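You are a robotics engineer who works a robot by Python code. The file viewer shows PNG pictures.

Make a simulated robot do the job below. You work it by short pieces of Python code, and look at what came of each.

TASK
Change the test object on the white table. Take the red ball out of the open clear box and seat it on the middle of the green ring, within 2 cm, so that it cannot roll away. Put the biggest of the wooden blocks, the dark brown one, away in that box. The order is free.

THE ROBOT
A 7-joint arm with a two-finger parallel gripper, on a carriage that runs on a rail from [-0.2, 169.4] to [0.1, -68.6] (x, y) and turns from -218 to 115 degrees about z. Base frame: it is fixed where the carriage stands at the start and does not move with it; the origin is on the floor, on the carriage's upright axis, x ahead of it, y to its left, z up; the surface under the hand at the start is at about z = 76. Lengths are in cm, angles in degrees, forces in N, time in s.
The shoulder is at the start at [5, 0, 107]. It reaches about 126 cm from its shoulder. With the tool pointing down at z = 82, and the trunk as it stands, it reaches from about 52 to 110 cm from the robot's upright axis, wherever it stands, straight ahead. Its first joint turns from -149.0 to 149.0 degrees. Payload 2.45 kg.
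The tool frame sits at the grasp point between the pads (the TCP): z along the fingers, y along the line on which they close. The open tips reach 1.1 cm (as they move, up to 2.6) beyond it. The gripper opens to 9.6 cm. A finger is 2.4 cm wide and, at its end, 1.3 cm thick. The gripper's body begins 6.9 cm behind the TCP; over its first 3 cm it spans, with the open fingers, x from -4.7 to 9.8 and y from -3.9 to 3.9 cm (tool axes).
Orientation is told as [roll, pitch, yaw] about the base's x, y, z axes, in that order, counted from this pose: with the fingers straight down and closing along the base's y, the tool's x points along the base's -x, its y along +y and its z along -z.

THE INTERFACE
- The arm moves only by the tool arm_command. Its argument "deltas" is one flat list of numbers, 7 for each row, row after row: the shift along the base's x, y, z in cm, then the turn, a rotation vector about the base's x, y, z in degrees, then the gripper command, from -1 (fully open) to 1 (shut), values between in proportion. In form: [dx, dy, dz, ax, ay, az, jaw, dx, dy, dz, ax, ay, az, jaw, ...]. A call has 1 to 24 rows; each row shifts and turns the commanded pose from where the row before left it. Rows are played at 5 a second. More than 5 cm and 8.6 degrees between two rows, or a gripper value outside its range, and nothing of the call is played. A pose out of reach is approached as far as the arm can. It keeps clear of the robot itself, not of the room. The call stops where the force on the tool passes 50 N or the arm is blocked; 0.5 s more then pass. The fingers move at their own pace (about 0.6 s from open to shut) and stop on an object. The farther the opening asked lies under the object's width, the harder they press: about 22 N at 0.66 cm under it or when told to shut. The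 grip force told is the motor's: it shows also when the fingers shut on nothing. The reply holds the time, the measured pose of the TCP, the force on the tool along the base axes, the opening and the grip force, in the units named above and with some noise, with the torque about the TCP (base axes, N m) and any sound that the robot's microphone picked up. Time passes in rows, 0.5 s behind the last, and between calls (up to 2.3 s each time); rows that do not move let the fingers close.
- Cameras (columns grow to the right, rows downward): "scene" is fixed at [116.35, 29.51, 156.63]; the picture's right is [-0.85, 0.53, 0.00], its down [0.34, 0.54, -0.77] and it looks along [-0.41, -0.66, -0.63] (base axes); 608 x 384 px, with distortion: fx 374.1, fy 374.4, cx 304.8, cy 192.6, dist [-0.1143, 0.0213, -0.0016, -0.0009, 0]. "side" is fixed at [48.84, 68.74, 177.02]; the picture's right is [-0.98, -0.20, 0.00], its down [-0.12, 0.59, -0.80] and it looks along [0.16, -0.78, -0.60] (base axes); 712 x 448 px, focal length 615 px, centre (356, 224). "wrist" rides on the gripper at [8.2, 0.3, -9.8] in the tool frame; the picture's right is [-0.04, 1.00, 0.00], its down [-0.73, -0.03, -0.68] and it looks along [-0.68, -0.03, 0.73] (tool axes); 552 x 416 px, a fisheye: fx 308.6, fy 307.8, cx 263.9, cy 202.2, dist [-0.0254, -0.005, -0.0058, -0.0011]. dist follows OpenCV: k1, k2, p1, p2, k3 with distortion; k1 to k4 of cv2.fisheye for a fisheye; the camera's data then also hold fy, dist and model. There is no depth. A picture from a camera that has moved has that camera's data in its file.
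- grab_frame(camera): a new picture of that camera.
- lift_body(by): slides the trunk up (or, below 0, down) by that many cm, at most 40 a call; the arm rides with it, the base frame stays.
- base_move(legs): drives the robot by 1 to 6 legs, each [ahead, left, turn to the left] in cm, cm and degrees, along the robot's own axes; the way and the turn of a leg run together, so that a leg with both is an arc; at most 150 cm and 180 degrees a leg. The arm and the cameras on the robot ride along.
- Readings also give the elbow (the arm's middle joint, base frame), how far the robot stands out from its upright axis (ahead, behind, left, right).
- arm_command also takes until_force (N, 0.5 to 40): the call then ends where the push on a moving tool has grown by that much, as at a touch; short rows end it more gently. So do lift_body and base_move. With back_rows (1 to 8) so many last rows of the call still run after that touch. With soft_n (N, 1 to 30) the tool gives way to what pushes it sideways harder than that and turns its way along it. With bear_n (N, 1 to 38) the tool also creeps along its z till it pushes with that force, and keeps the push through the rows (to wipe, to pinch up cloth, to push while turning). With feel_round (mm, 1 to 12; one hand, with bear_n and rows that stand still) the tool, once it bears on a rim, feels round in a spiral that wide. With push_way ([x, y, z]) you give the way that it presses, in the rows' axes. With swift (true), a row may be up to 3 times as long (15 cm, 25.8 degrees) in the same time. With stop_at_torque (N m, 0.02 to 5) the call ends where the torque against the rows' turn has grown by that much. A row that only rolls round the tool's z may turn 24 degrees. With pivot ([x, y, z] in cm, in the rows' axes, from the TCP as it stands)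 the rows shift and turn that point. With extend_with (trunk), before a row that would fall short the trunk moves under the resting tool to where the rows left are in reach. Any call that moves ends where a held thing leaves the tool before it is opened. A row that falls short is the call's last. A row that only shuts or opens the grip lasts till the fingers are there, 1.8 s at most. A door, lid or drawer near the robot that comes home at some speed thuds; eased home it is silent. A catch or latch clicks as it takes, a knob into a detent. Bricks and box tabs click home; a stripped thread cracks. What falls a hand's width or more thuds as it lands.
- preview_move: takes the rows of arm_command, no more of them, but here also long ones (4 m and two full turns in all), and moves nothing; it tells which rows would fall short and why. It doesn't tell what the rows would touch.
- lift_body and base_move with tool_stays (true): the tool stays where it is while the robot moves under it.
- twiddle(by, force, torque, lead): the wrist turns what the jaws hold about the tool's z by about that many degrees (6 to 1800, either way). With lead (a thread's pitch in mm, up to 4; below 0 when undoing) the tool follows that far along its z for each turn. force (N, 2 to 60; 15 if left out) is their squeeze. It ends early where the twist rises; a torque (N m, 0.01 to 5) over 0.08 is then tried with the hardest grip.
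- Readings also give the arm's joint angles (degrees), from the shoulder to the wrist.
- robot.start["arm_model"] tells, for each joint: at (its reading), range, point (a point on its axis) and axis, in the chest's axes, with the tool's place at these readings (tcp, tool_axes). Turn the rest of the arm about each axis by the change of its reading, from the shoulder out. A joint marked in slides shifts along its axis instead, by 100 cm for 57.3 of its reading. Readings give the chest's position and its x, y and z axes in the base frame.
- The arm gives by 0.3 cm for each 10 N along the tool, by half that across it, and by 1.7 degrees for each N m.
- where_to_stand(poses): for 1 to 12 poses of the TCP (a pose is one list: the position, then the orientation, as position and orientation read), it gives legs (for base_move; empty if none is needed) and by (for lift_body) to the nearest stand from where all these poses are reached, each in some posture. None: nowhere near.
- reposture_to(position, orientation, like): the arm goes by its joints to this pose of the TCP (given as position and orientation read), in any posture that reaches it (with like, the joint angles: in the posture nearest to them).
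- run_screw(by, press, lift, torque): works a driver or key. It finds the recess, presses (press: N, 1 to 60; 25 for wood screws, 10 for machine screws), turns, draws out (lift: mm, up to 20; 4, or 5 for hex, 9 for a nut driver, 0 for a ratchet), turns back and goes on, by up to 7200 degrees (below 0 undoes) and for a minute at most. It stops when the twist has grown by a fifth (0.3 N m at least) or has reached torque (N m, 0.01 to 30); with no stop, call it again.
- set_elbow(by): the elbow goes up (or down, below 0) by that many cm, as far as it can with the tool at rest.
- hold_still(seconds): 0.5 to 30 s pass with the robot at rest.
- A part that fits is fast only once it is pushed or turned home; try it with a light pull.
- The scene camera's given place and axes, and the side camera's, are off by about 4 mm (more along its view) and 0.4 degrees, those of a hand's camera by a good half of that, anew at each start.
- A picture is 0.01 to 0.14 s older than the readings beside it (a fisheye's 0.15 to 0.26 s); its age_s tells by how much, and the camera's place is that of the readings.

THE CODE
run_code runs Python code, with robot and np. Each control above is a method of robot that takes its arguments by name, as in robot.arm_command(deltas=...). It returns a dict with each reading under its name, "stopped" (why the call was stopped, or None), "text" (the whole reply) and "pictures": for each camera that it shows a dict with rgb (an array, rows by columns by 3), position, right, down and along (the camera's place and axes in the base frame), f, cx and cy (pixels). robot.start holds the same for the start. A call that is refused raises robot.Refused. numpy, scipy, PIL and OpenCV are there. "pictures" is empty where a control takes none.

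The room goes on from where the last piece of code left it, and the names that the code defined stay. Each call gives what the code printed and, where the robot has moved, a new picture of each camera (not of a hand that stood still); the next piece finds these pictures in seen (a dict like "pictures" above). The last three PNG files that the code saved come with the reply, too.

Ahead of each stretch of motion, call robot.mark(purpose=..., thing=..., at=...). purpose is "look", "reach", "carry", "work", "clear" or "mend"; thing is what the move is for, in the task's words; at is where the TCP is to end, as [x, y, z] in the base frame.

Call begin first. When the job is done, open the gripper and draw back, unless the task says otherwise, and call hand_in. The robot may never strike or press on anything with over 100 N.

Request:
begin()

```text
The code runs in /workdir/runs/start0.
clock: 0.0
position: [38.78, -65.41, 116.1]
orientation: [0.0, 0.1, 0.0]
wrist_force: [-0.1, 0.2, -0.5]
torque: [0.02, 0.02, 0.0]
finger_gap: 9.57
grasp_force: 0.2
joint angles: [62.7, 112.6, 13.8, 5.6, 0.0, -112.6, -62.7]
elbow: [34.67, -57.34, 133.88]
trunk travel left (down, up): [-57.5, 13.5]
robot x, y, heading: [-0.08, 0.07, 0.2]
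stands out: [43.8, 26.7, 190.4, 89.6]
chest position: [0.02, 0.04, 107.0]
chest axes: [[1.0, 0.0, 0.0], [0.0, 1.0, 0.0], [0.0, 0.0, 1.0]]
at 0 s; pictures: scene, wrist, side
```

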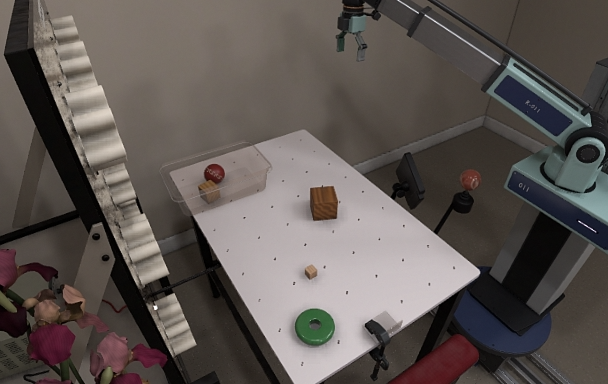

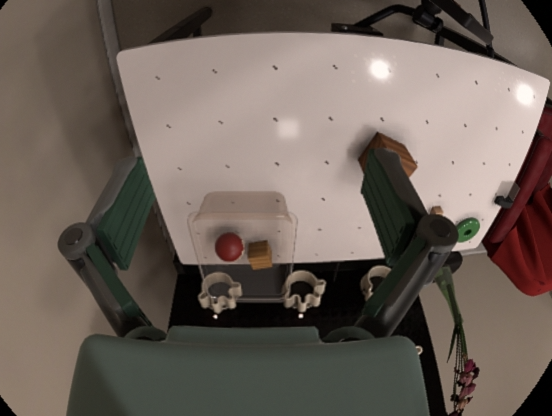

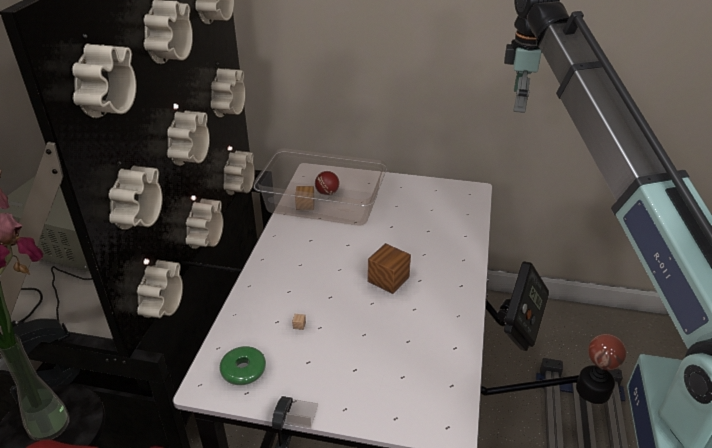

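```python
import cv2
from PIL import Image
S=robot.start
print(S.keys())
for k,v in S['pictures'].items():
    print(k,{a:(b if a!='rgb' else b.shape) for a,b in v.items()})
print(S['arm_model'])
def big(rgb,name,box=None,s=3):
    im=Image.fromarray(rgb)
    if box: im=im.crop(box)
    im=im.resize((int(im.width*s),int(im.height*s)),Image.BICUBIC)
    im.save(name)
P0=S['pictures']
big(P0['scene']['rgb'],'a.png',(140,100,520,384),4)
big(P0['side']['rgb'],'b.png',(150,120,570,448),3.5)
big(P0['wrist']['rgb'],'c.png',None,2.5)
```

```text
dict_keys(['stopped', 'text', 'clock', 'position', 'orientation', 'wrist_force', 'torque', 'finger_gap', 'grasp_force', 'joint angles', 'elbow', 'trunk travel left (down, up)', 'robot x, y, heading', 'stands out', 'chest position', 'chest axes', 'pictures', 'arm_model'])
scene {'position': array([116.35,  29.51, 156.63]), 'right': array([-0.8464,  0.5326,  0.    ]), 'down': array([ 0.3371,  0.5357, -0.7742]), 'along': array([-0.4123, -0.6552, -0.633 ]), 'f': 374.1, 'cx': 304.8, 'cy': 192.6, 'fy': 374.4, 'dist': array([-0.1143,  0.0213, -0.0016, -0.0009,  0.    ]), 'model': 'radial', 'age_s': 0.081, 'rgb': (384, 608, 3)}
wrist {'position': array([ 30.69, -65.14, 125.95]), 'right': array([3.890e-02, 9.992e-01, 1.000e-04]), 'down': array([ 0.7344, -0.0287,  0.6782]), 'along': array([ 0.6776, -0.0263, -0.735 ]), 'f': 308.6, 'cx': 263.9, 'cy': 202.2, 'fy': 307.8, 'dist': array([-0.0254, -0.005 , -0.0058, -0.0011]), 'model': 'fisheye', 'age_s': 0.212, 'rgb': (416, 552, 3)}
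side {'position': array([ 48.84,  68.74, 177.02]), 'right': array([-0.9791, -0.2033,  0.    ]), 'down': array([-0.1224,  0.5895, -0.7985]), 'along': array([ 0.1624, -0.7818, -0.602 ]), 'f': 615.4, 'cx': 356.0, 'cy': 224.0, 'age_s': 0.12, 'rgb': (448, 712, 3)}
{'at': [62.68, 112.61, 13.77, 5.6, 0.0, -112.61, -62.67], 'range': [[-147.0, 147.0], [38.0, 138.0], [0.0, 17.0], [0.0, 17.0], [-164.0, 164.0], [-115.0, 115.0], [-172.0, 172.0]], 'point': [[5.0, 0.0, -13.0], [5.0, 0.0, 0.0], [29.59, -47.59, 22.31], [34.58, -57.25, 26.84], [34.58, -57.25, 26.84], [38.82, -65.45, 30.69], [38.82, -65.45, 24.19]], 'axis': [[0.0, 0.0, -1.0], [-0.8884, -0.459, 0.0], [0.4237, -0.8201, 0.3845], [0.4237, -0.8201, 0.3845], [0.4237, -0.8201, 0.3845], [-0.8884, -0.459, 0.0], [0.0, -0.0001, -1.0]], 'slides': [False, False, True, True, False, False, False], 'tcp': [38.82, -65.45, 9.03], 'tool_axes': [[-1.0, 0.0001, 0.0], [0.0001, 1.0, -0.0001], [0.0, -0.0001, -1.0]]}
at 0 s; pictures: a.png, b.png, c.png
```

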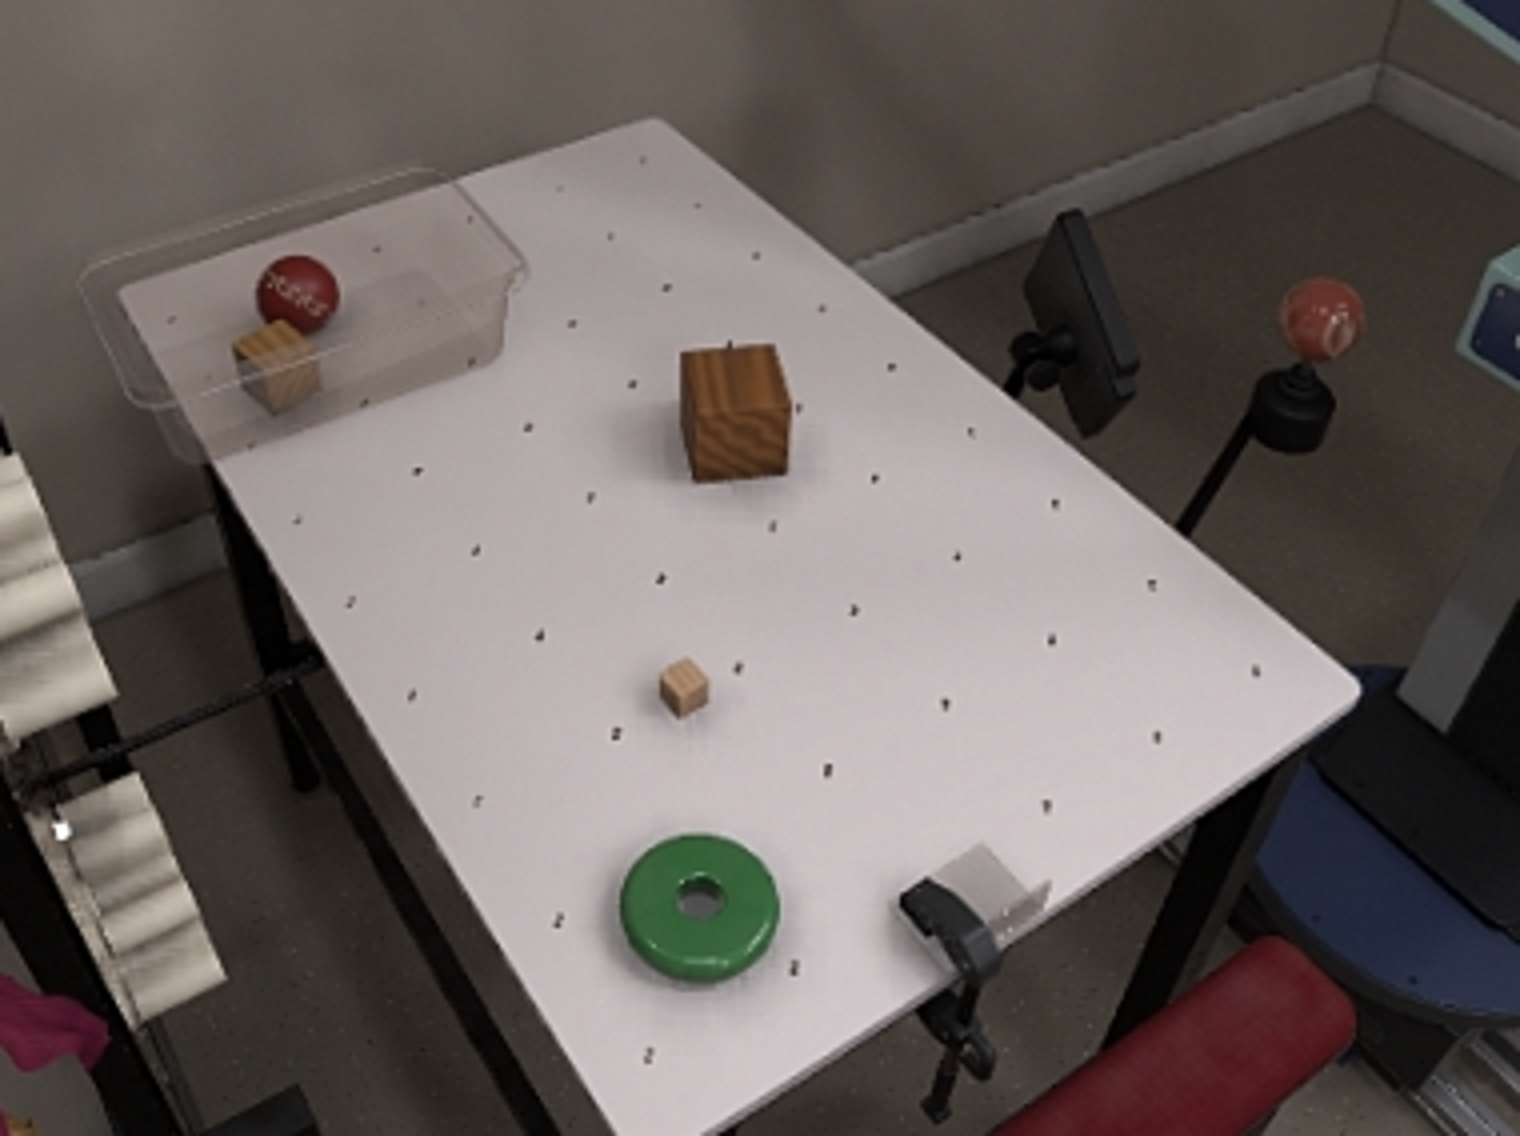

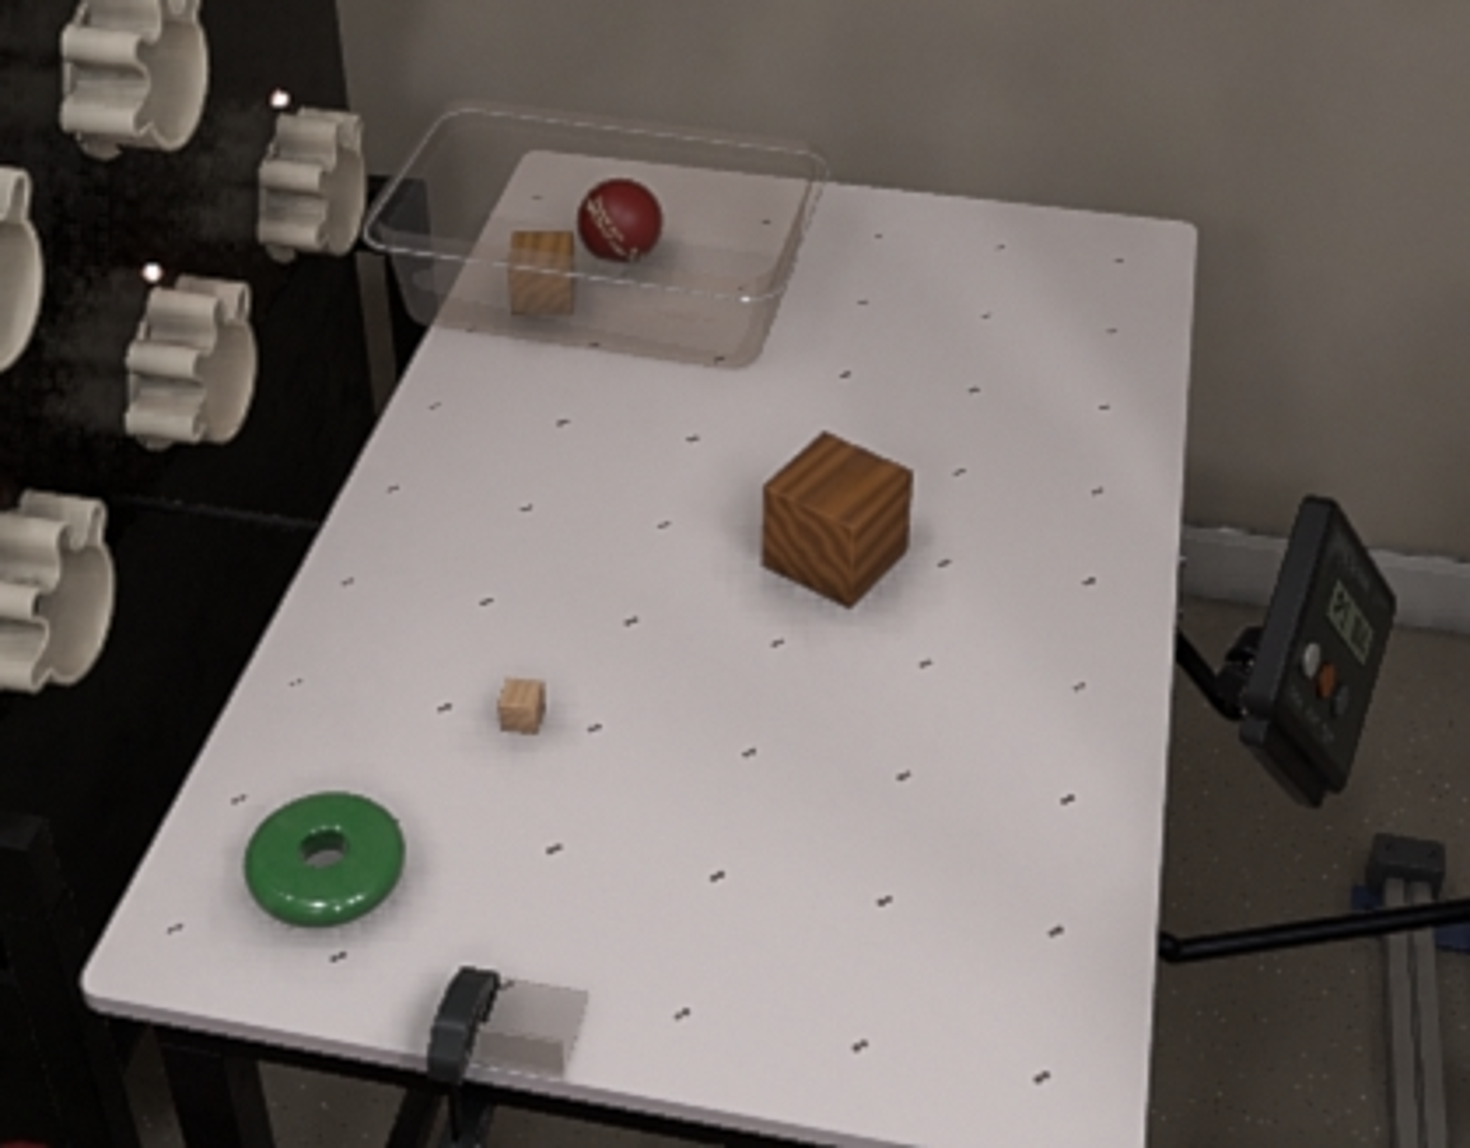

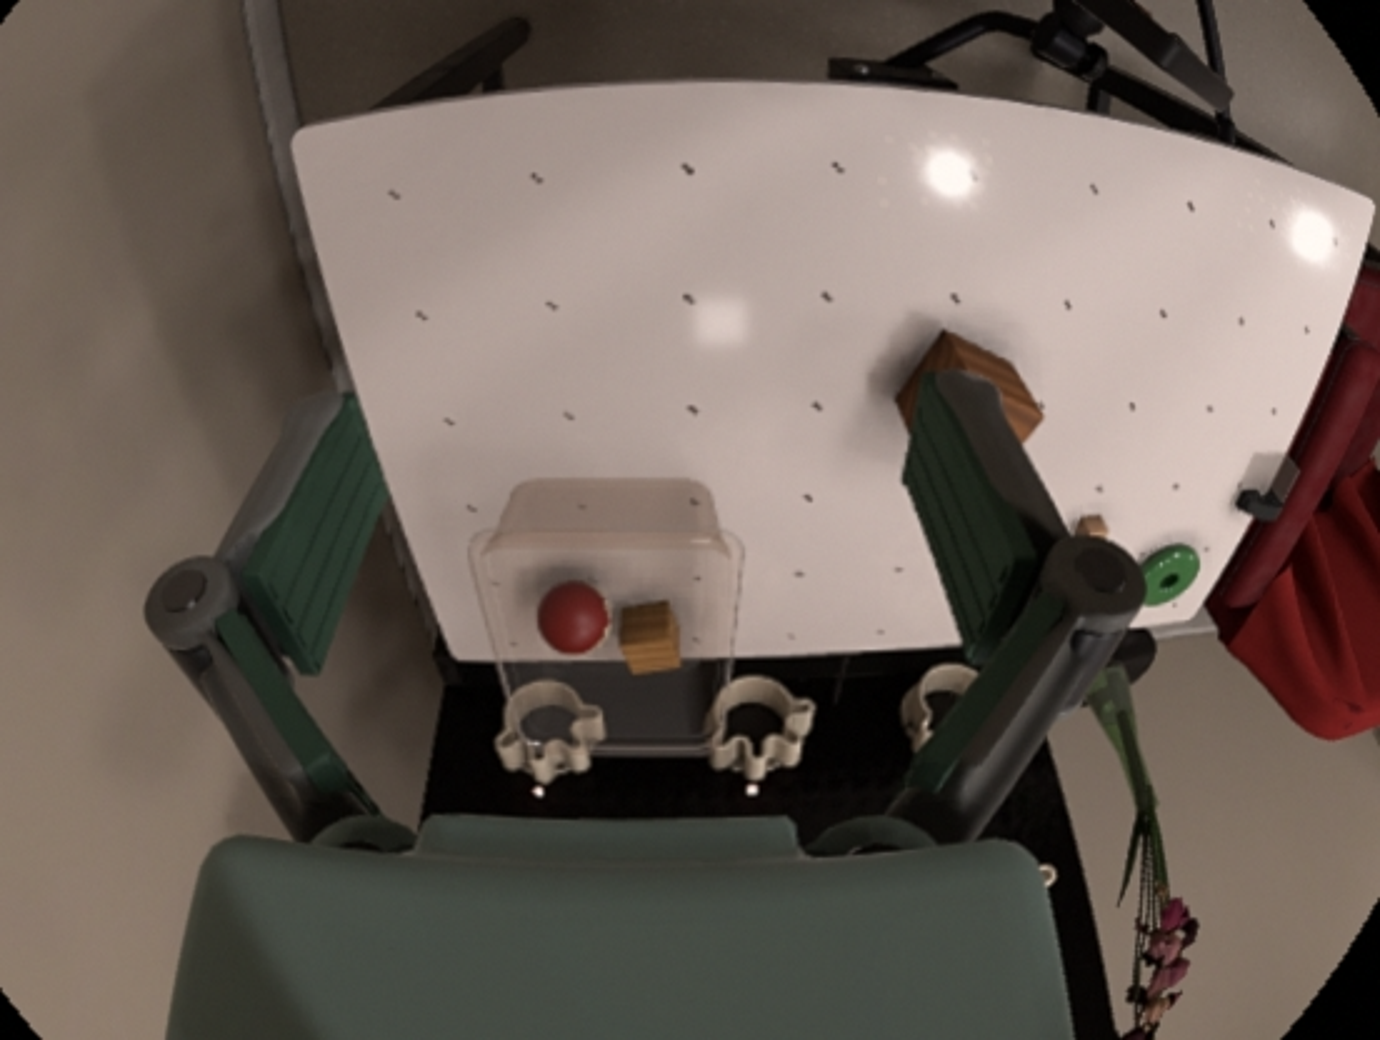

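```python
from scipy.optimize import least_squares
from scipy.spatial.transform import Rotation as Rot
def Rm(c): return np.array([c['right'],c['down'],c['along']],float)
def proj(c,P):
    P=np.atleast_2d(np.array(P,float))
    q=(P-np.array(c['position']))@Rm(c).T
    fx=c['f']; fy=c.get('fy',fx)
    m=c.get('model')
    if m=='fisheye':
        r=np.hypot(q[:,0],q[:,1]); th=np.arctan2(r,q[:,2]); k=c['dist']
        td=th*(1+k[0]*th**2+k[1]*th**4+k[2]*th**6+k[3]*th**8)
        x=q[:,0]/np.maximum(r,1e-9)*td; y=q[:,1]/np.maximum(r,1e-9)*td
    else:
        x=q[:,0]/q[:,2]; y=q[:,1]/q[:,2]
        if m=='radial':
            k1,k2,p1,p2,k3=c['dist']; r2=x*x+y*y; d=1+k1*r2+k2*r2**2+k3*r2**3
            x,y=x*d+2*p1*x*y+p2*(r2+2*x*x), y*d+p1*(r2+2*y*y)+2*p2*x*y
    return np.stack([fx*x+c['cx'],fy*y+c['cy']],1)
def ray(c,uv):
    fx=c['f']; fy=c.get('fy',fx); m=c.get('model')
    x=(uv[0]-c['cx'])/fx; y=(uv[1]-c['cy'])/fy
    if m=='fisheye':
        td=np.hypot(x,y); th=td; k=c['dist']
        for i in range(30): th=td/(1+k[0]*th**2+k[1]*th**4+k[2]*th**6+k[3]*th**8)
        d=np.array([x/td*np.sin(th),y/td*np.sin(th),np.cos(th)])
    else:
        if m=='radial':
            k1,k2,p1,p2,k3=c['dist']; x0,y0=x,y
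            for i in range(30):
                r2=x*x+y*y; dd=1+k1*r2+k2*r2**2+k3*r2**3
                x,y=(x0-2*p1*x*y-p2*(r2+2*x*x))/dd,(y0-p1*(r2+2*y*y)-2*p2*x*y)/dd
        d=np.array([x,y,1.])
    d=np.linalg.solve(Rm(c),d); return d/np.linalg.norm(d)
def onz(c,uv,z):
    d=ray(c,uv); p=np.array(c['position']); return p+d*(z-p[2])/d[2]
def tri(obs):
    A=np.zeros((3,3)); b=np.zeros(3)
    for c,uv in obs:
        d=ray(c,uv); M=np.eye(3)-np.outer(d,d); A+=M; b+=M@np.array(c['position'])
    P=np.linalg.solve(A,b)
    return P,[np.round(proj(c,P)[0]-uv,1) for c,uv in obs]
def avg(cam,n=8):
    fr=[robot.grab_frame(camera=cam)['pictures'][cam] for i in range(n)]
    c=dict(fr[-1]); c['rgb']=np.mean([f['rgb'].astype(float) for f in fr],0).round().astype(np.uint8)
    c['position']=np.mean([f['position'] for f in fr],0)
    return c
A0={k:avg(k) for k in ['scene','side','wrist']}
sc,sd,w0=A0['scene'],A0['side'],A0['wrist']
def un(p,box,s): return np.array([(p[0]+.5)/s-.5+box[0],(p[1]+.5)/s-.5+box[1]])
a=lambda *p:un(p,(140,100),4); b=lambda *p:un(p,(150,120),3.5); c_=lambda *p:un(p,(0,0),2.5)
np.set_printoptions(precision=2,suppress=True)
print('ball',tri([(sc,a(298,295)),(sd,b(620,220)),(w0,c_(573,617))]))
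print('ring',tri([(sc,a(701,893)),(sd,b(324,847)),(w0,c_(1171,579))]))
print('corner',tri([(sc,a(655,115)),(sd,b(1198,222)),(w0,c_(290,132))]))
print('corner',tri([(sc,a(117,291)),(sd,b(527,150)),(w0,c_(450,660))]))
print('small',tri([(sc,a(684,688)),(sd,b(522,705))]))
print('mid',tri([(sc,a(277,366)),(sd,b(542,272)),(w0,c_(649,637))]))
for n,p,q in [('A',(680,352),(850,525)),('B',(775,345),(913,470)),('C',(791,402),(826,432)),('D',(692,410),(764,486))]:
    print(n,onz(sc,a(*p),83.5),onz(sd,b(*q),83.5))
big(sc['rgb'],'a.png',(150,130,290,230),10)
big(sd['rgb'],'b.png',(245,140,395,235),10)
big(w0['rgb'],'c.png',(175,180,315,320),9)
```

```text
ball (array([ 87.43, -75.7 ,  79.68]), [array([0.1, 0.4]), array([ 0.1, -0.5]), array([-0., -0.])])
ring (array([88.86, -9.25, 77.9 ]), [array([1.1, 1.3]), array([ 0.9, -0.8]), array([-0.6,  0.7])])
corner (array([ 40.52, -91.67,  75.48]), [array([0.6, 0.5]), array([-0.5, -0.5]), array([-0.9,  0.3])])
corner (array([100.15, -91.83,  75.33]), [array([-0.5, -0. ]), array([ 0.3, -0.8]), array([ 0.7, -0.9])])
small (array([ 81.03, -23.62,  76.88]), [array([0.1, 0.6]), array([ 0.3, -0.7])])
mid (array([ 92.21, -68.69,  78.56]), [array([0.2, 0.5]), array([ 0.1, -0.7]), array([-0., -0.])])
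A [ 66.11 -47.48  83.5 ] [ 62.3  -37.35  83.5 ]
B [ 59.28 -44.23  83.5 ] [ 59.01 -43.79  83.5 ]
C [ 62.3  -37.93  83.5 ] [ 65.46 -46.64  83.5 ]
D [ 69.12 -41.14  83.5 ] [ 68.57 -40.09  83.5 ]
at 0 s; pictures: a.png, b.png, c.png
```

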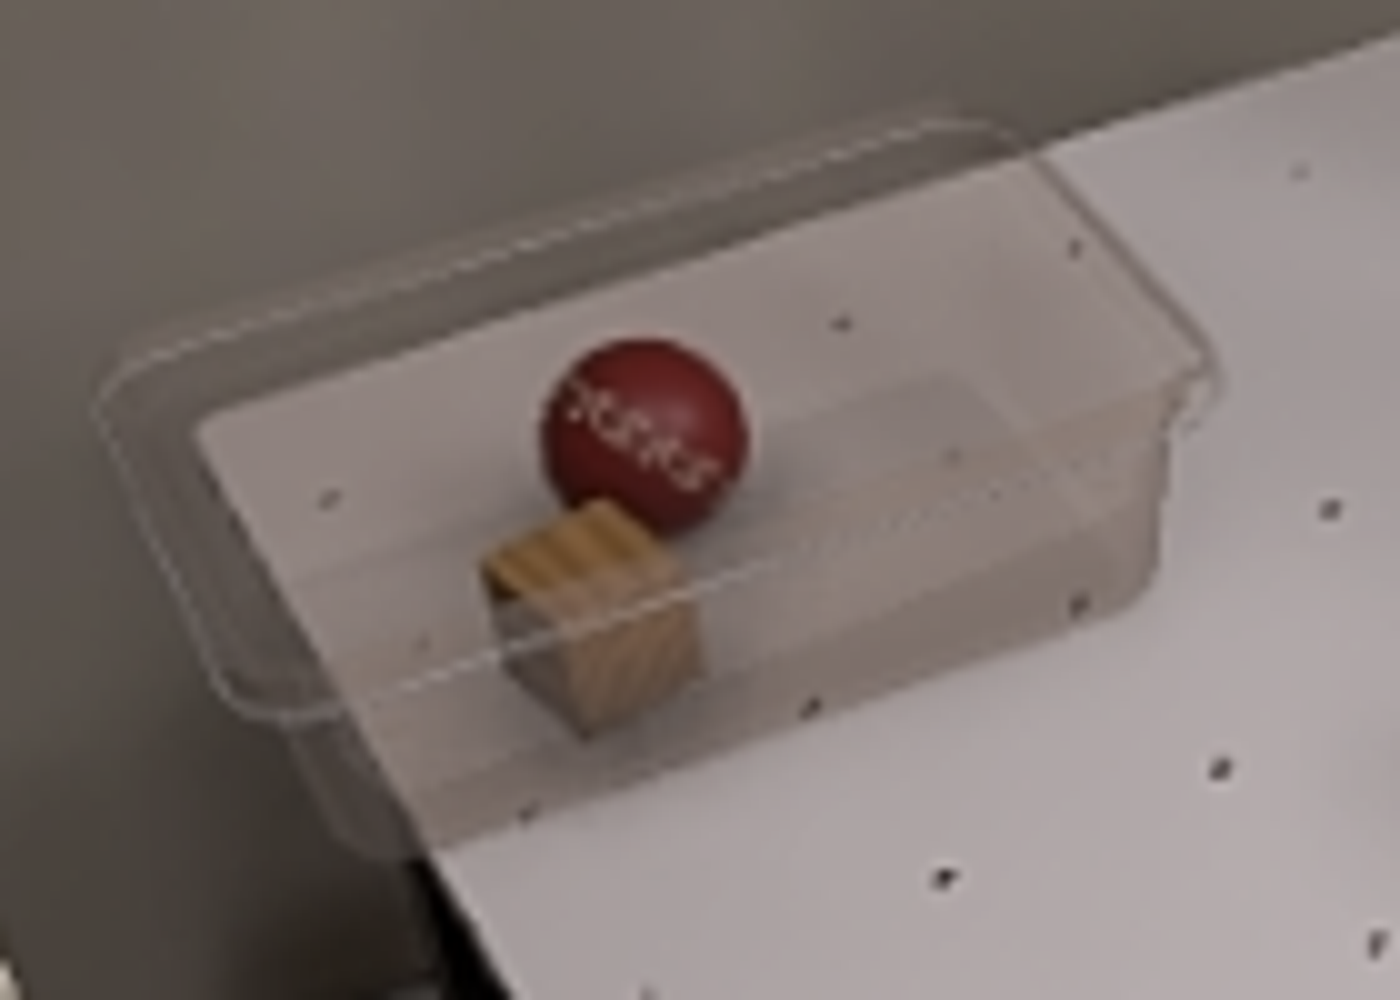

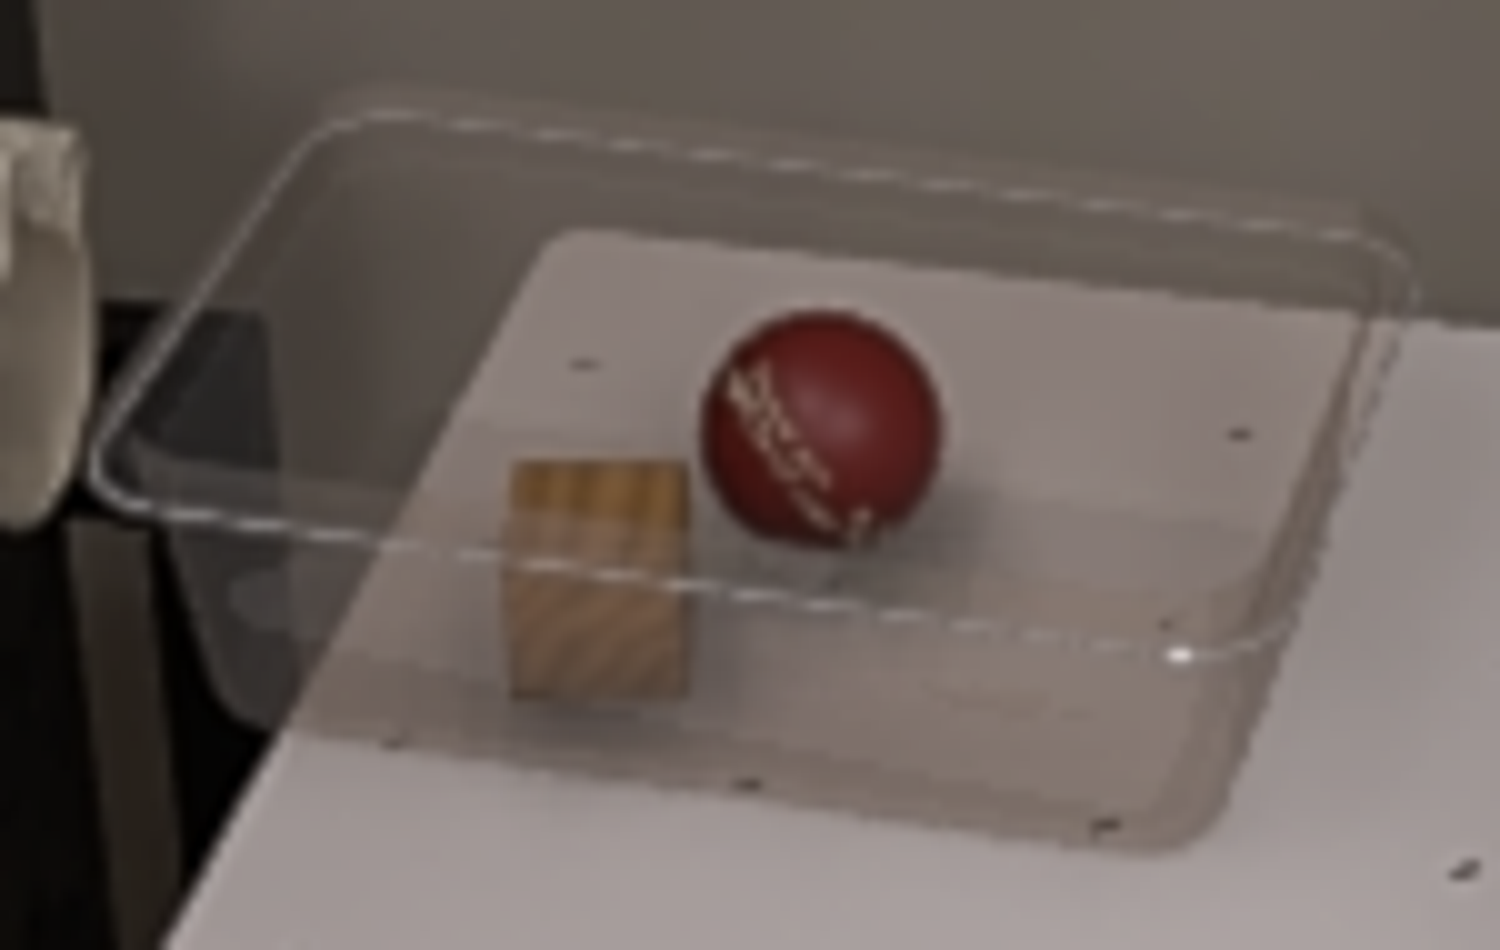

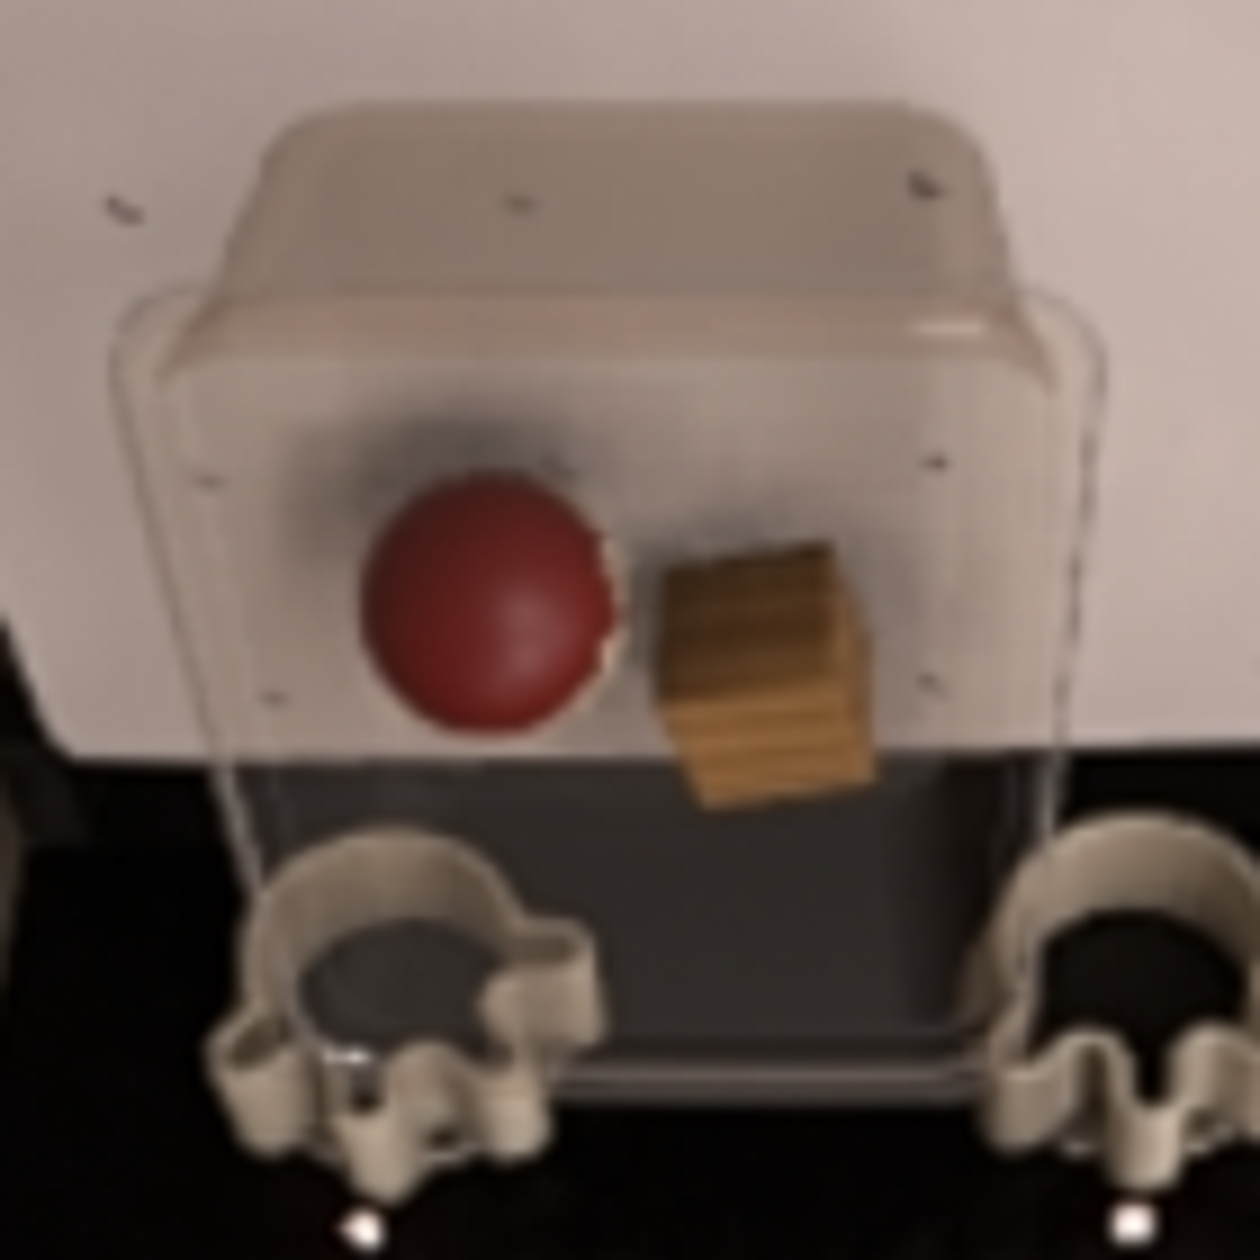

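```python
from scipy import ndimage as ndi
def dots(c,z=75.7,th=10):
    g=c['rgb'].astype(float).mean(2)
    bg=ndi.median_filter(g,11); d=bg-g
    lab,n=ndi.label((d>th)&(bg>110))
    out=[]
    for i,sl in enumerate(ndi.find_objects(lab)):
        h=sl[0].stop-sl[0].start; w=sl[1].stop-sl[1].start
        if h>9 or w>9: continue
        y0,y1,x0,x1=max(sl[0].start-2,0),sl[0].stop+2,max(sl[1].start-2,0),sl[1].stop+2
        if bg[y0:y1,x0:x1].std()>5: continue
        ww=np.clip(d[y0:y1,x0:x1]-3,0,None); yy,xx=ndi.center_of_mass(ww)
        uv=np.array([xx+x0,yy+y0]); P=onz(c,uv,z)
        if 42<P[0]<99 and -90<P[1]<2 and ray(c,uv)[2]<0: out.append((uv,P))
    return out
D={k:dots(A0[k]) for k in A0}
for k in D: print(k,len(D[k]))
pts=[]
for uv,P in D['side']:
    o={'side':uv}; s=str(P[:2])
    for k in ['scene','wrist']:
        dd=[np.linalg.norm(Q-P) for _,Q in D[k]]; i=int(np.argmin(dd))
        if dd[i]<2.2: o[k]=D[k][i][0]; s+=f' {k} {D[k][i][1][:2]}'
    if len(o)>1: pts.append((o,P)); print(s)
```

```text
scene 43
side 51
wrist 41
[ 96.94 -83.35] scene [ 97.07 -84.12] wrist [ 96.87 -83.84]
[ 76.65 -83.61] scene [ 76.73 -84.35] wrist [ 76.59 -84.14]
[ 66.91 -83.4 ] scene [ 66.34 -84.66] wrist [ 66.77 -84.09]
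[ 56.59 -83.84] scene [ 56.71 -84.38] wrist [ 56.63 -84.28]
[ 46.69 -83.83] scene [ 46.74 -84.6 ] wrist [ 46.62 -84.39]
[ 76.8  -73.48] scene [ 76.8  -74.27] wrist [ 76.75 -73.95]
[ 66.73 -73.49] wrist [ 66.79 -73.98]
[ 56.71 -73.64] scene [ 56.73 -74.34] wrist [ 56.64 -74.14]
[ 46.66 -73.67] scene [ 46.7  -74.39] wrist [ 46.59 -74.13]
[ 66.57 -63.61] scene [ 66.69 -64.24] wrist [ 66.58 -63.98]
[ 56.58 -63.71] scene [ 56.67 -64.35] wrist [ 56.55 -64.14]
[ 96.62 -53.34] scene [ 96.78 -53.9 ] wrist [ 96.63 -53.66]
[ 46.62 -63.56] scene [ 46.78 -64.17] wrist [ 46.54 -63.95]
[ 86.55 -53.38] scene [ 86.57 -54.06] wrist [ 86.56 -53.76]
[ 76.48 -53.48] scene [ 76.62 -54.02] wrist [ 76.49 -53.82]
[ 56.53 -53.66] wrist [ 56.51 -53.96]
[ 96.58 -43.43] scene [ 96.65 -43.96] wrist [ 96.64 -43.68]
[ 46.46 -53.52] scene [ 46.5  -54.18] wrist [ 46.35 -53.82]
[ 86.49 -43.28] scene [ 86.57 -43.78] wrist [ 86.54 -43.56]
[ 76.42 -43.54] scene [ 76.42 -44.2 ]
[ 56.4  -43.59] wrist [ 56.37 -43.81]
[ 96.43 -33.32] scene [ 96.49 -33.87]
[ 46.35 -43.77] scene [ 46.47 -44.28]
[ 86.51 -33.35] scene [ 86.52 -33.93]
[ 76.38 -33.5 ] scene [ 76.36 -34.02]
[ 66.34 -33.46] scene [ 66.31 -34.06]
[ 56.42 -33.55] scene [ 56.4  -34.08] wrist [ 56.38 -33.69]
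[ 96.46 -23.47] scene [ 96.55 -23.92]
[ 46.31 -33.49] scene [ 46.28 -34.17] wrist [ 46.21 -33.59]
[ 86.25 -23.28] scene [ 86.3  -23.79]
[ 76.35 -23.51] scene [ 76.32 -24.08] wrist [ 76.34 -23.72]
[ 66.25 -23.44] scene [ 66.28 -23.99] wrist [ 66.27 -23.57]
[ 56.48 -23.48] scene [ 56.48 -24.04] wrist [ 56.42 -23.54]
[ 96.36 -13.26] scene [ 96.36 -13.73]
[ 46.29 -23.65] scene [ 46.27 -24.22] wrist [ 46.2  -23.67]
[ 76.27 -13.42] scene [ 76.22 -13.9 ] wrist [ 76.28 -13.49]
[ 66.22 -13.4 ] scene [ 66.22 -13.93] wrist [ 66.23 -13.43]
[ 56.24 -13.59] scene [ 56.17 -14.14] wrist [ 56.23 -13.56]
[96.24 -3.26] scene [96.24 -3.69]
[ 46.17 -13.45] scene [ 46.15 -14.01] wrist [ 46.07 -13.38]
[66.13 -3.5 ] scene [66.08 -4.02] wrist [66.14 -3.43]
[56.12 -3.43] scene [56.06 -3.94] wrist [56.08 -3.32]
[46.14 -3.47] scene [46.01 -4.04]
at 0 s; pictures: none, as the robot has not moved
```

```python
def adj(c,p):
    c=dict(c); R=Rot.from_rotvec(np.radians(p[3:6])).as_matrix()
    c['position']=np.array(c['position'])+p[:3]
    for k in ['right','down','along']: c[k]=R@np.array(c[k])
    return c
names=['scene','side','wrist']; sig={'scene':(.45,.4),'side':(.45,.4),'wrist':(.25,.25)}
def res(x):
    r=[]; cs={k:adj(A0[k],x[6*i:6*i+6]) for i,k in enumerate(names)}
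    for i,k in enumerate(names): r+=list(x[6*i:6*i+3]/sig[k][0])+list(x[6*i+3:6*i+6]/sig[k][1])
    z=x[18]; XY=x[19:].reshape(-1,2)
    for (o,P),xy in zip(pts,XY):
        for k,uv in o.items(): r+=list((proj(cs[k],[*xy,z])[0]-uv)/.25)
    return np.array(r)
x0=np.r_[np.zeros(18),75.7,np.array([P[:2] for o,P in pts]).ravel()]
sol=least_squares(res,x0,loss='soft_l1'); x=sol.x
print(x[:18].reshape(3,6),x[18],np.std(res(x)[18:])*.25)
cov=np.linalg.inv(sol.jac.T@sol.jac); print(np.sqrt(np.diag(cov))[18:21])
ZT=x[18]; CP={k:x[6*i:6*i+6] for i,k in enumerate(names)}
sc,sd,w0=[adj(A0[k],CP[k]) for k in names]
print(x[19:].reshape(-1,2)[[0,4,-1,-5]])
a2=lambda *p:un(p,(150,130),10); b2=lambda *p:un(p,(245,140),10); c2=lambda *p:un(p,(175,180),9)
B,e=tri([(sc,a2(645,438)),(sd,b2(821,429)),(w0,c2(493,604))]); print('ball',B,e)
print('diam',np.linalg.norm(B-sd['position'])*np.linalg.norm(ray(sd,b2(700,429))-ray(sd,b2(942,429))),np.linalg.norm(B-w0['position'])*np.linalg.norm(ray(w0,c2(493,468))-ray(w0,c2(493,741))))
print('mid top',tri([(sc,a2(478,562)),(sd,b2(513,461)),(w0,c2(703,811))]))
print('mid top',tri([(sc,a2(603,497)),(sd,b2(689,459)),(w0,c2(658,706))]))
print('mid top',tri([(sc,a2(697,570)),(sd,b2(690,528)),(w0,c2(835,680))]))
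print('mid top',tri([(sc,a2(570,637)),(sd,b2(502,530)),(w0,c2(877,778))]))
big(sc['rgb'],'a.png',(295,175,355,235),16)
big(sd['rgb'],'b.png',(355,235,425,305),14)
big(sd['rgb'],'c.png',(210,335,280,395),14)
```

```text
[[ 0.07  0.06  0.19  0.02  0.03 -0.07]
 [-0.05 -0.21  0.22 -0.06 -0.01  0.02]
 [-0.01  0.04 -0.13 -0.05 -0.26  0.01]] 75.98605408716968 0.10794613254848581
[0.33 0.3  0.34]
[[ 96.99 -83.8 ]
 [ 46.73 -84.26]
 [ 46.12  -3.8 ]
 [ 96.24  -3.55]]
ball [ 87.38 -75.54  80.12] [array([-0. , -0.1]), array([0.1, 0.2]), array([-0. ,  0.1])]
diam 6.966055985140703 7.246193847207829
mid top (array([ 95.11, -70.41,  81.37]), [array([-0.1, -0.3]), array([-0.2, -0.1]), array([ 0.2, -0.4])])
mid top (array([ 90.24, -71.38,  81.4 ]), [array([ 0.2, -0.1]), array([-0.3,  0.1]), array([-0.2,  0. ])])
mid top (array([ 88.98, -66.59,  81.66]), [array([-0.4, -1.8]), array([-0.4,  2.3]), array([-0.1,  0.2])])
mid top (array([ 93.89, -65.57,  81.55]), [array([-0.7, -1.6]), array([0.2, 2.5]), array([-0. ,  0.7])])
at 0 s; pictures: a.png, b.png, c.png
```

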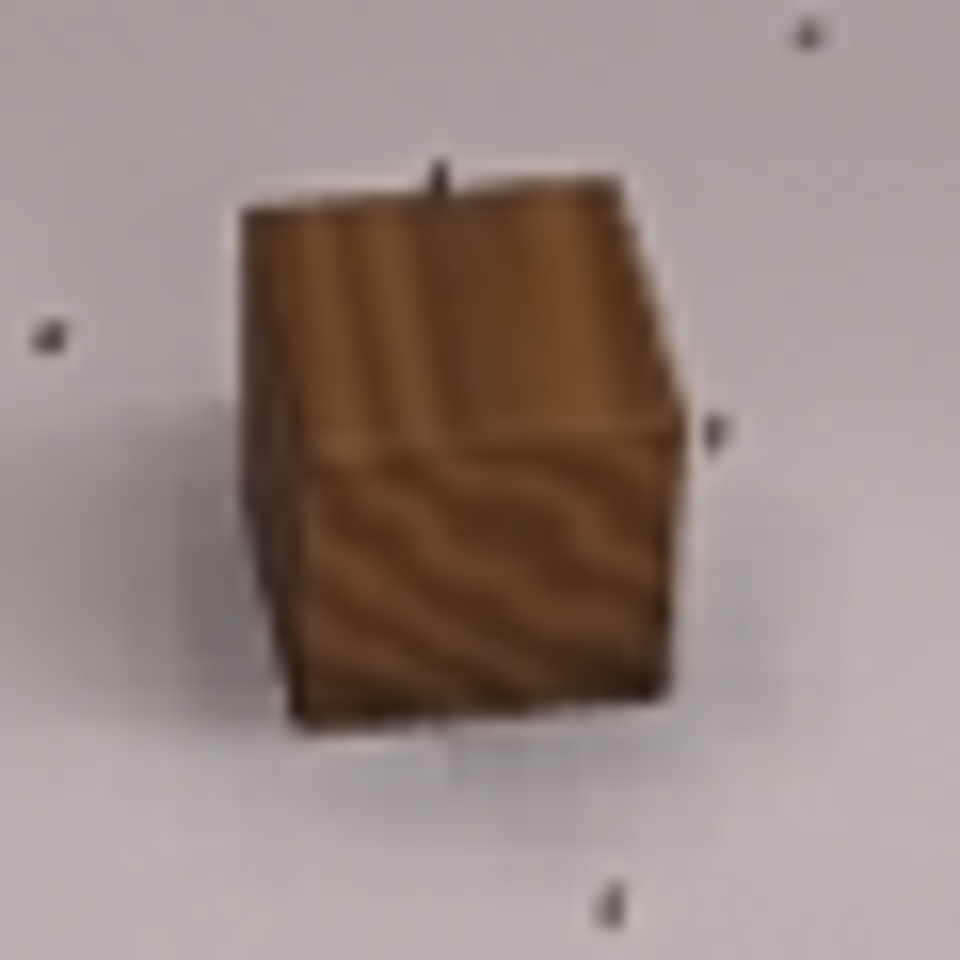

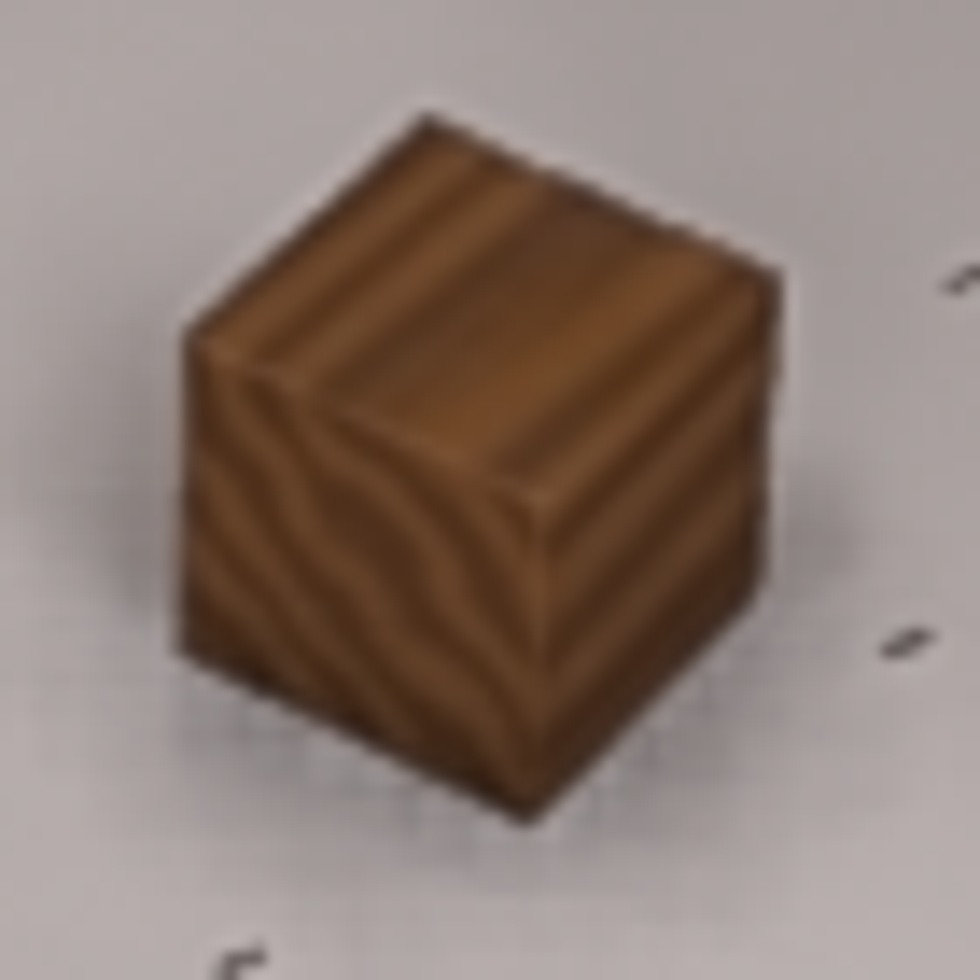

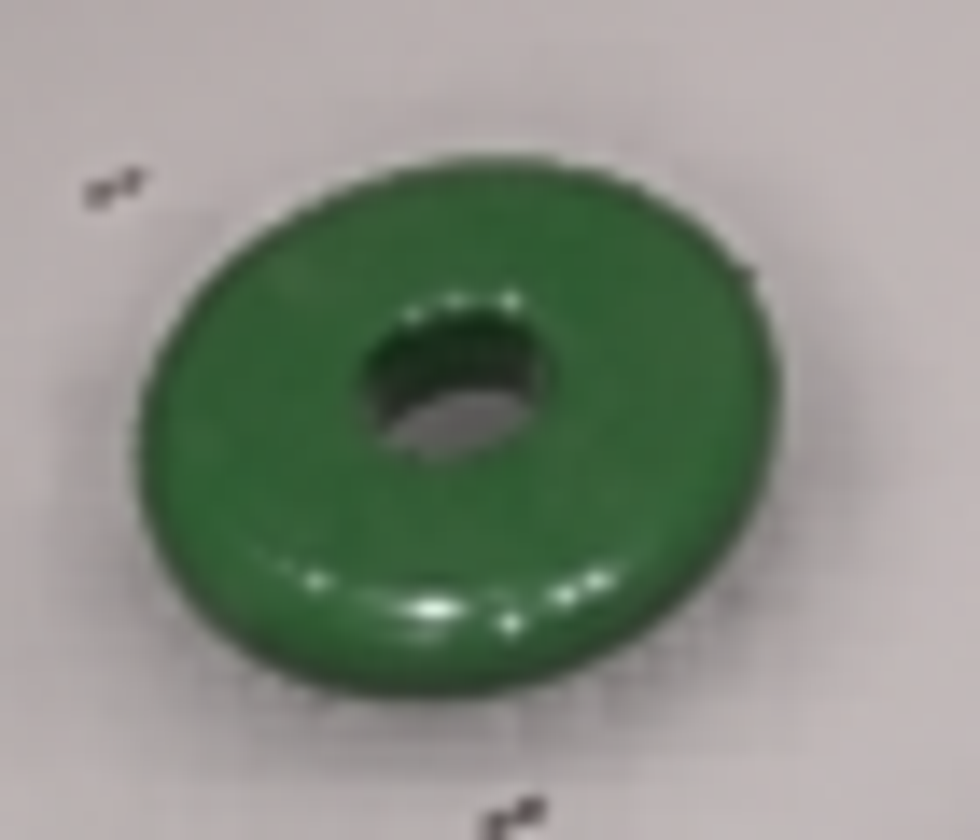

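```python
a3=lambda *p:un(p,(295,175),16); b3=lambda *p:un(p,(355,235),14); r3=lambda *p:un(p,(210,335),14)
def cube(p):
    cx,cy,yaw,sx,sy,h=p; R=Rot.from_euler('z',yaw,degrees=True).as_matrix()
    return {n+l:np.array([cx,cy,ZT+(h if l=='t' else 0)])+R@np.array([i*sx/2,j*sy/2,0]) for n,(i,j) in dict(A=(1,-1),B=(-1,-1),C=(-1,1),D=(1,1)).items() for l in 'tb'}
ob=[(sc,'At',a3(241,207)),(sc,'Bt',a3(617,172)),(sc,'Ct',a3(688,420)),(sc,'Dt',a3(305,460)),(sc,'Db',a3(293,733)),(sc,'Cb',a3(668,698)),
(sd,'At',b3(428,110)),(sd,'Bt',b3(783,270)),(sd,'Ct',b3(538,497)),(sd,'Dt',b3(184,333)),(sd,'Db',b3(176,655)),(sd,'Cb',b3(528,830)),(sd,'Bb',b3(763,597)),
(w0,'Bb',c_(945,330)),(w0,'Ct',c_(1044,415))]
s=least_squares(lambda p:np.concatenate([proj(c,cube(p)[n])[0]-uv for c,n,uv in ob]),[64,-42,-26,7.5,7.5,7.5],loss='soft_l1')
BL=s.x; print('block',BL,s.fun)
# ring centre by silhouettes
def cen(c,box):
    im=c['rgb'][box[1]:box[3],box[0]:box[2]].astype(float)
    m=(im[...,1]-im[...,0])>10
    m=ndi.binary_fill_holes(ndi.binary_closing(m,iterations=2)); lab,n=ndi.label(m); m=lab==(np.argmax(np.bincount(lab.ravel())[1:])+1)
    y,x=ndi.center_of_mass(m); return np.array([x+box[0],y+box[1]])
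u1,u2=cen(sc,(285,300,345,355)),cen(sd,(210,335,280,395)); print(u1,u2,tri([(sc,u1),(sd,u2)]))
print('hole',onz(sd,r3(455,380),78.5),onz(sc,a(701,893),78.5),tri([(sd,r3(455,380)),(sc,a(701,893))]))
print('ring l/r',onz(sd,r3(138,450),77.3),onz(sd,r3(780,390),77.3),'hole l/r',onz(sd,r3(360,385),78.3),onz(sd,r3(555,370),78.3))
# box rim
for z in [86,87,88,89,90]:
    print(z,'far -y',onz(sd,b2(800,165),z)[1].round(1),onz(sc,a2(540,245),z)[1].round(1),onz(w0,c2(160,560),z)[1].round(1),
     '+y',onz(sd,b2(680,585),z)[1].round(1),onz(sc,a2(650,600),z)[1].round(1),onz(w0,c2(1085,560),z)[1].round(1),
     '-x',onz(sd,b2(1362,450),z)[0].round(1),onz(sc,a2(1130,255),z)[0].round(1),onz(w0,c2(620,290),z)[0].round(1),
     '+x',onz(sd,b2(200,300),z)[0].round(1),onz(sc,a2(160,555),z)[0].round(1),onz(w0,c2(760,1080),z)[0].round(1))
print('bottom',onz(w0,c2(620,100),76.3),onz(sd,b2(800,805),76.3),onz(sd,b2(250,725),76.3),onz(w0,c2(265,170),76.5),onz(w0,c2(985,170),76.5),onz(sd,b2(1000,490),76.3),onz(sc,a2(950,375),76.3))
print('table edge',onz(w0,c2(620,760),ZT))
```

```text
block [ 63.94 -42.74 -24.74   7.36   7.27   7.43] [ 0.37  0.11 -0.17  0.42 -0.08 -0.32 -0.21 -0.74  0.17  0.18 -0.17  0.24
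 -0.25  0.27 -0.05  0.35  0.47  0.38 -0.21 -0.17  0.02  0.2   0.04  0.16
 -0.23  0.3  -0.89 -0.99 -0.08  0.59]
[314.66 326.31] [242.22 365.1 ] (array([89.07, -9.28, 77.14]), [array([0., 0.]), array([ 0., -0.])])
hole [88.87 -9.06 78.5 ] [89.   -9.35 78.5 ] (array([88.96, -9.37, 78.26]), [array([ 0.2, -0.4]), array([0.1, 0.4])])
ring l/r [93.48 -7.8  77.3 ] [ 84.57 -10.81  77.3 ] hole l/r [90.29 -8.84 78.3 ] [87.58 -9.7  78.3 ]
86 far -y -80.3 -80.1 -81.7 +y -58.9 -59.5 -60.7 -x 70.6 71.6 70.0 +x 103.7 104.9 102.8
87 far -y -78.7 -78.5 -81.3 +y -57.5 -58.3 -60.8 -x 70.3 72.2 69.0 +x 103.1 105.0 101.0
88 far -y -77.1 -77.0 -80.9 +y -56.1 -57.0 -60.9 -x 70.1 72.8 68.0 +x 102.5 105.2 99.2
89 far -y -75.4 -75.4 -80.5 +y -54.7 -55.7 -61.0 -x 69.8 73.5 67.0 +x 101.9 105.3 97.4
90 far -y -73.8 -73.9 -80.1 +y -53.3 -54.5 -61.1 -x 69.6 74.1 66.0 +x 101.3 105.5 95.6
bottom [ 73.24 -71.12  76.3 ] [ 84.95 -62.82  76.3 ] [100.95 -63.33  76.3 ] [ 74.95 -79.96  76.5 ] [ 75.63 -62.52  76.5 ] [ 82.97 -79.18  76.3 ] [ 74.78 -78.33  76.3 ]
table edge [100.26 -73.49  75.99]
at 0 s; pictures: none, as the robot has not moved
```

```python
print('stalk ball',tri([(sc,a(1322,319)),(sd,np.array([607,352.]))]))
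print('stalk base',tri([(sc,a(1293,410)),(sd,np.array([595,384.]))]))
print('tablet top',tri([(sc,a(1072,212)),(sd,b(1320,498))]))
print('tablet c',tri([(sc,a(1135,365)),(sd,b(1250,710))]))
print('tablet c',tri([(sc,a(1090,435)),(sd,b(1318,803))]))
print('wall holder',tri([(sd,b(280,98)),(w0,c_(539,791))]),tri([(sd,b(152,271)),(w0,c_(752,789))]))
poses=[[87.4,-75.5,80.1,0,0,-90],[87.4,-75.5,97,0,0,-90],[89,-9.3,82,0,0,-90],[89,-9.3,95,0,0,-90],[63.9,-42.7,81,0,0,-115],[63.9,-42.7,97,0,0,-115],[81,-71.3,81,0,0,-90],[81,-71.3,97,0,0,-90]]
print(robot.where_to_stand(poses=poses)['text'])
big(sc['rgb'],'a.png',(360,0,608,384),4)
big(sd['rgb'],'b.png',(450,0,712,448),3.2)
big(np.clip(sd['rgb'].astype(float)*1.6,0,255).astype(np.uint8),'c.png',(0,0,400,448),3)
```

```text
stalk ball (array([ 16.16, -24.  ,  81.75]), [array([0. , 0.1]), array([ 0.1, -0.2])])
stalk base (array([ 16.33, -23.72,  71.91]), [array([0., 0.]), array([ 0., -0.])])
tablet top (array([ 33.18, -39.01,  90.05]), [array([-0. , -0.1]), array([-0. ,  0.1])])
tablet c (array([ 36.24, -27.04,  83.13]), [array([0.2, 0.7]), array([ 0.3, -1. ])])
tablet c (array([ 29.71, -34.71,  67.36]), [array([-0.1, -0.5]), array([-0.2,  0.7])])
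wall holder (array([119.89, -84.14,  82.91]), [array([0.1, 0.3]), array([-0.1,  0.3])]) (array([119.93, -57.05,  82.89]), [array([0.1, 0.2]), array([-0.1,  0.1])])
legs: [[0.04, -37.4, 0.0]]
by: 10.0
at 0 s; pictures: scene, wrist, side, a.png, b.png, c.png
```

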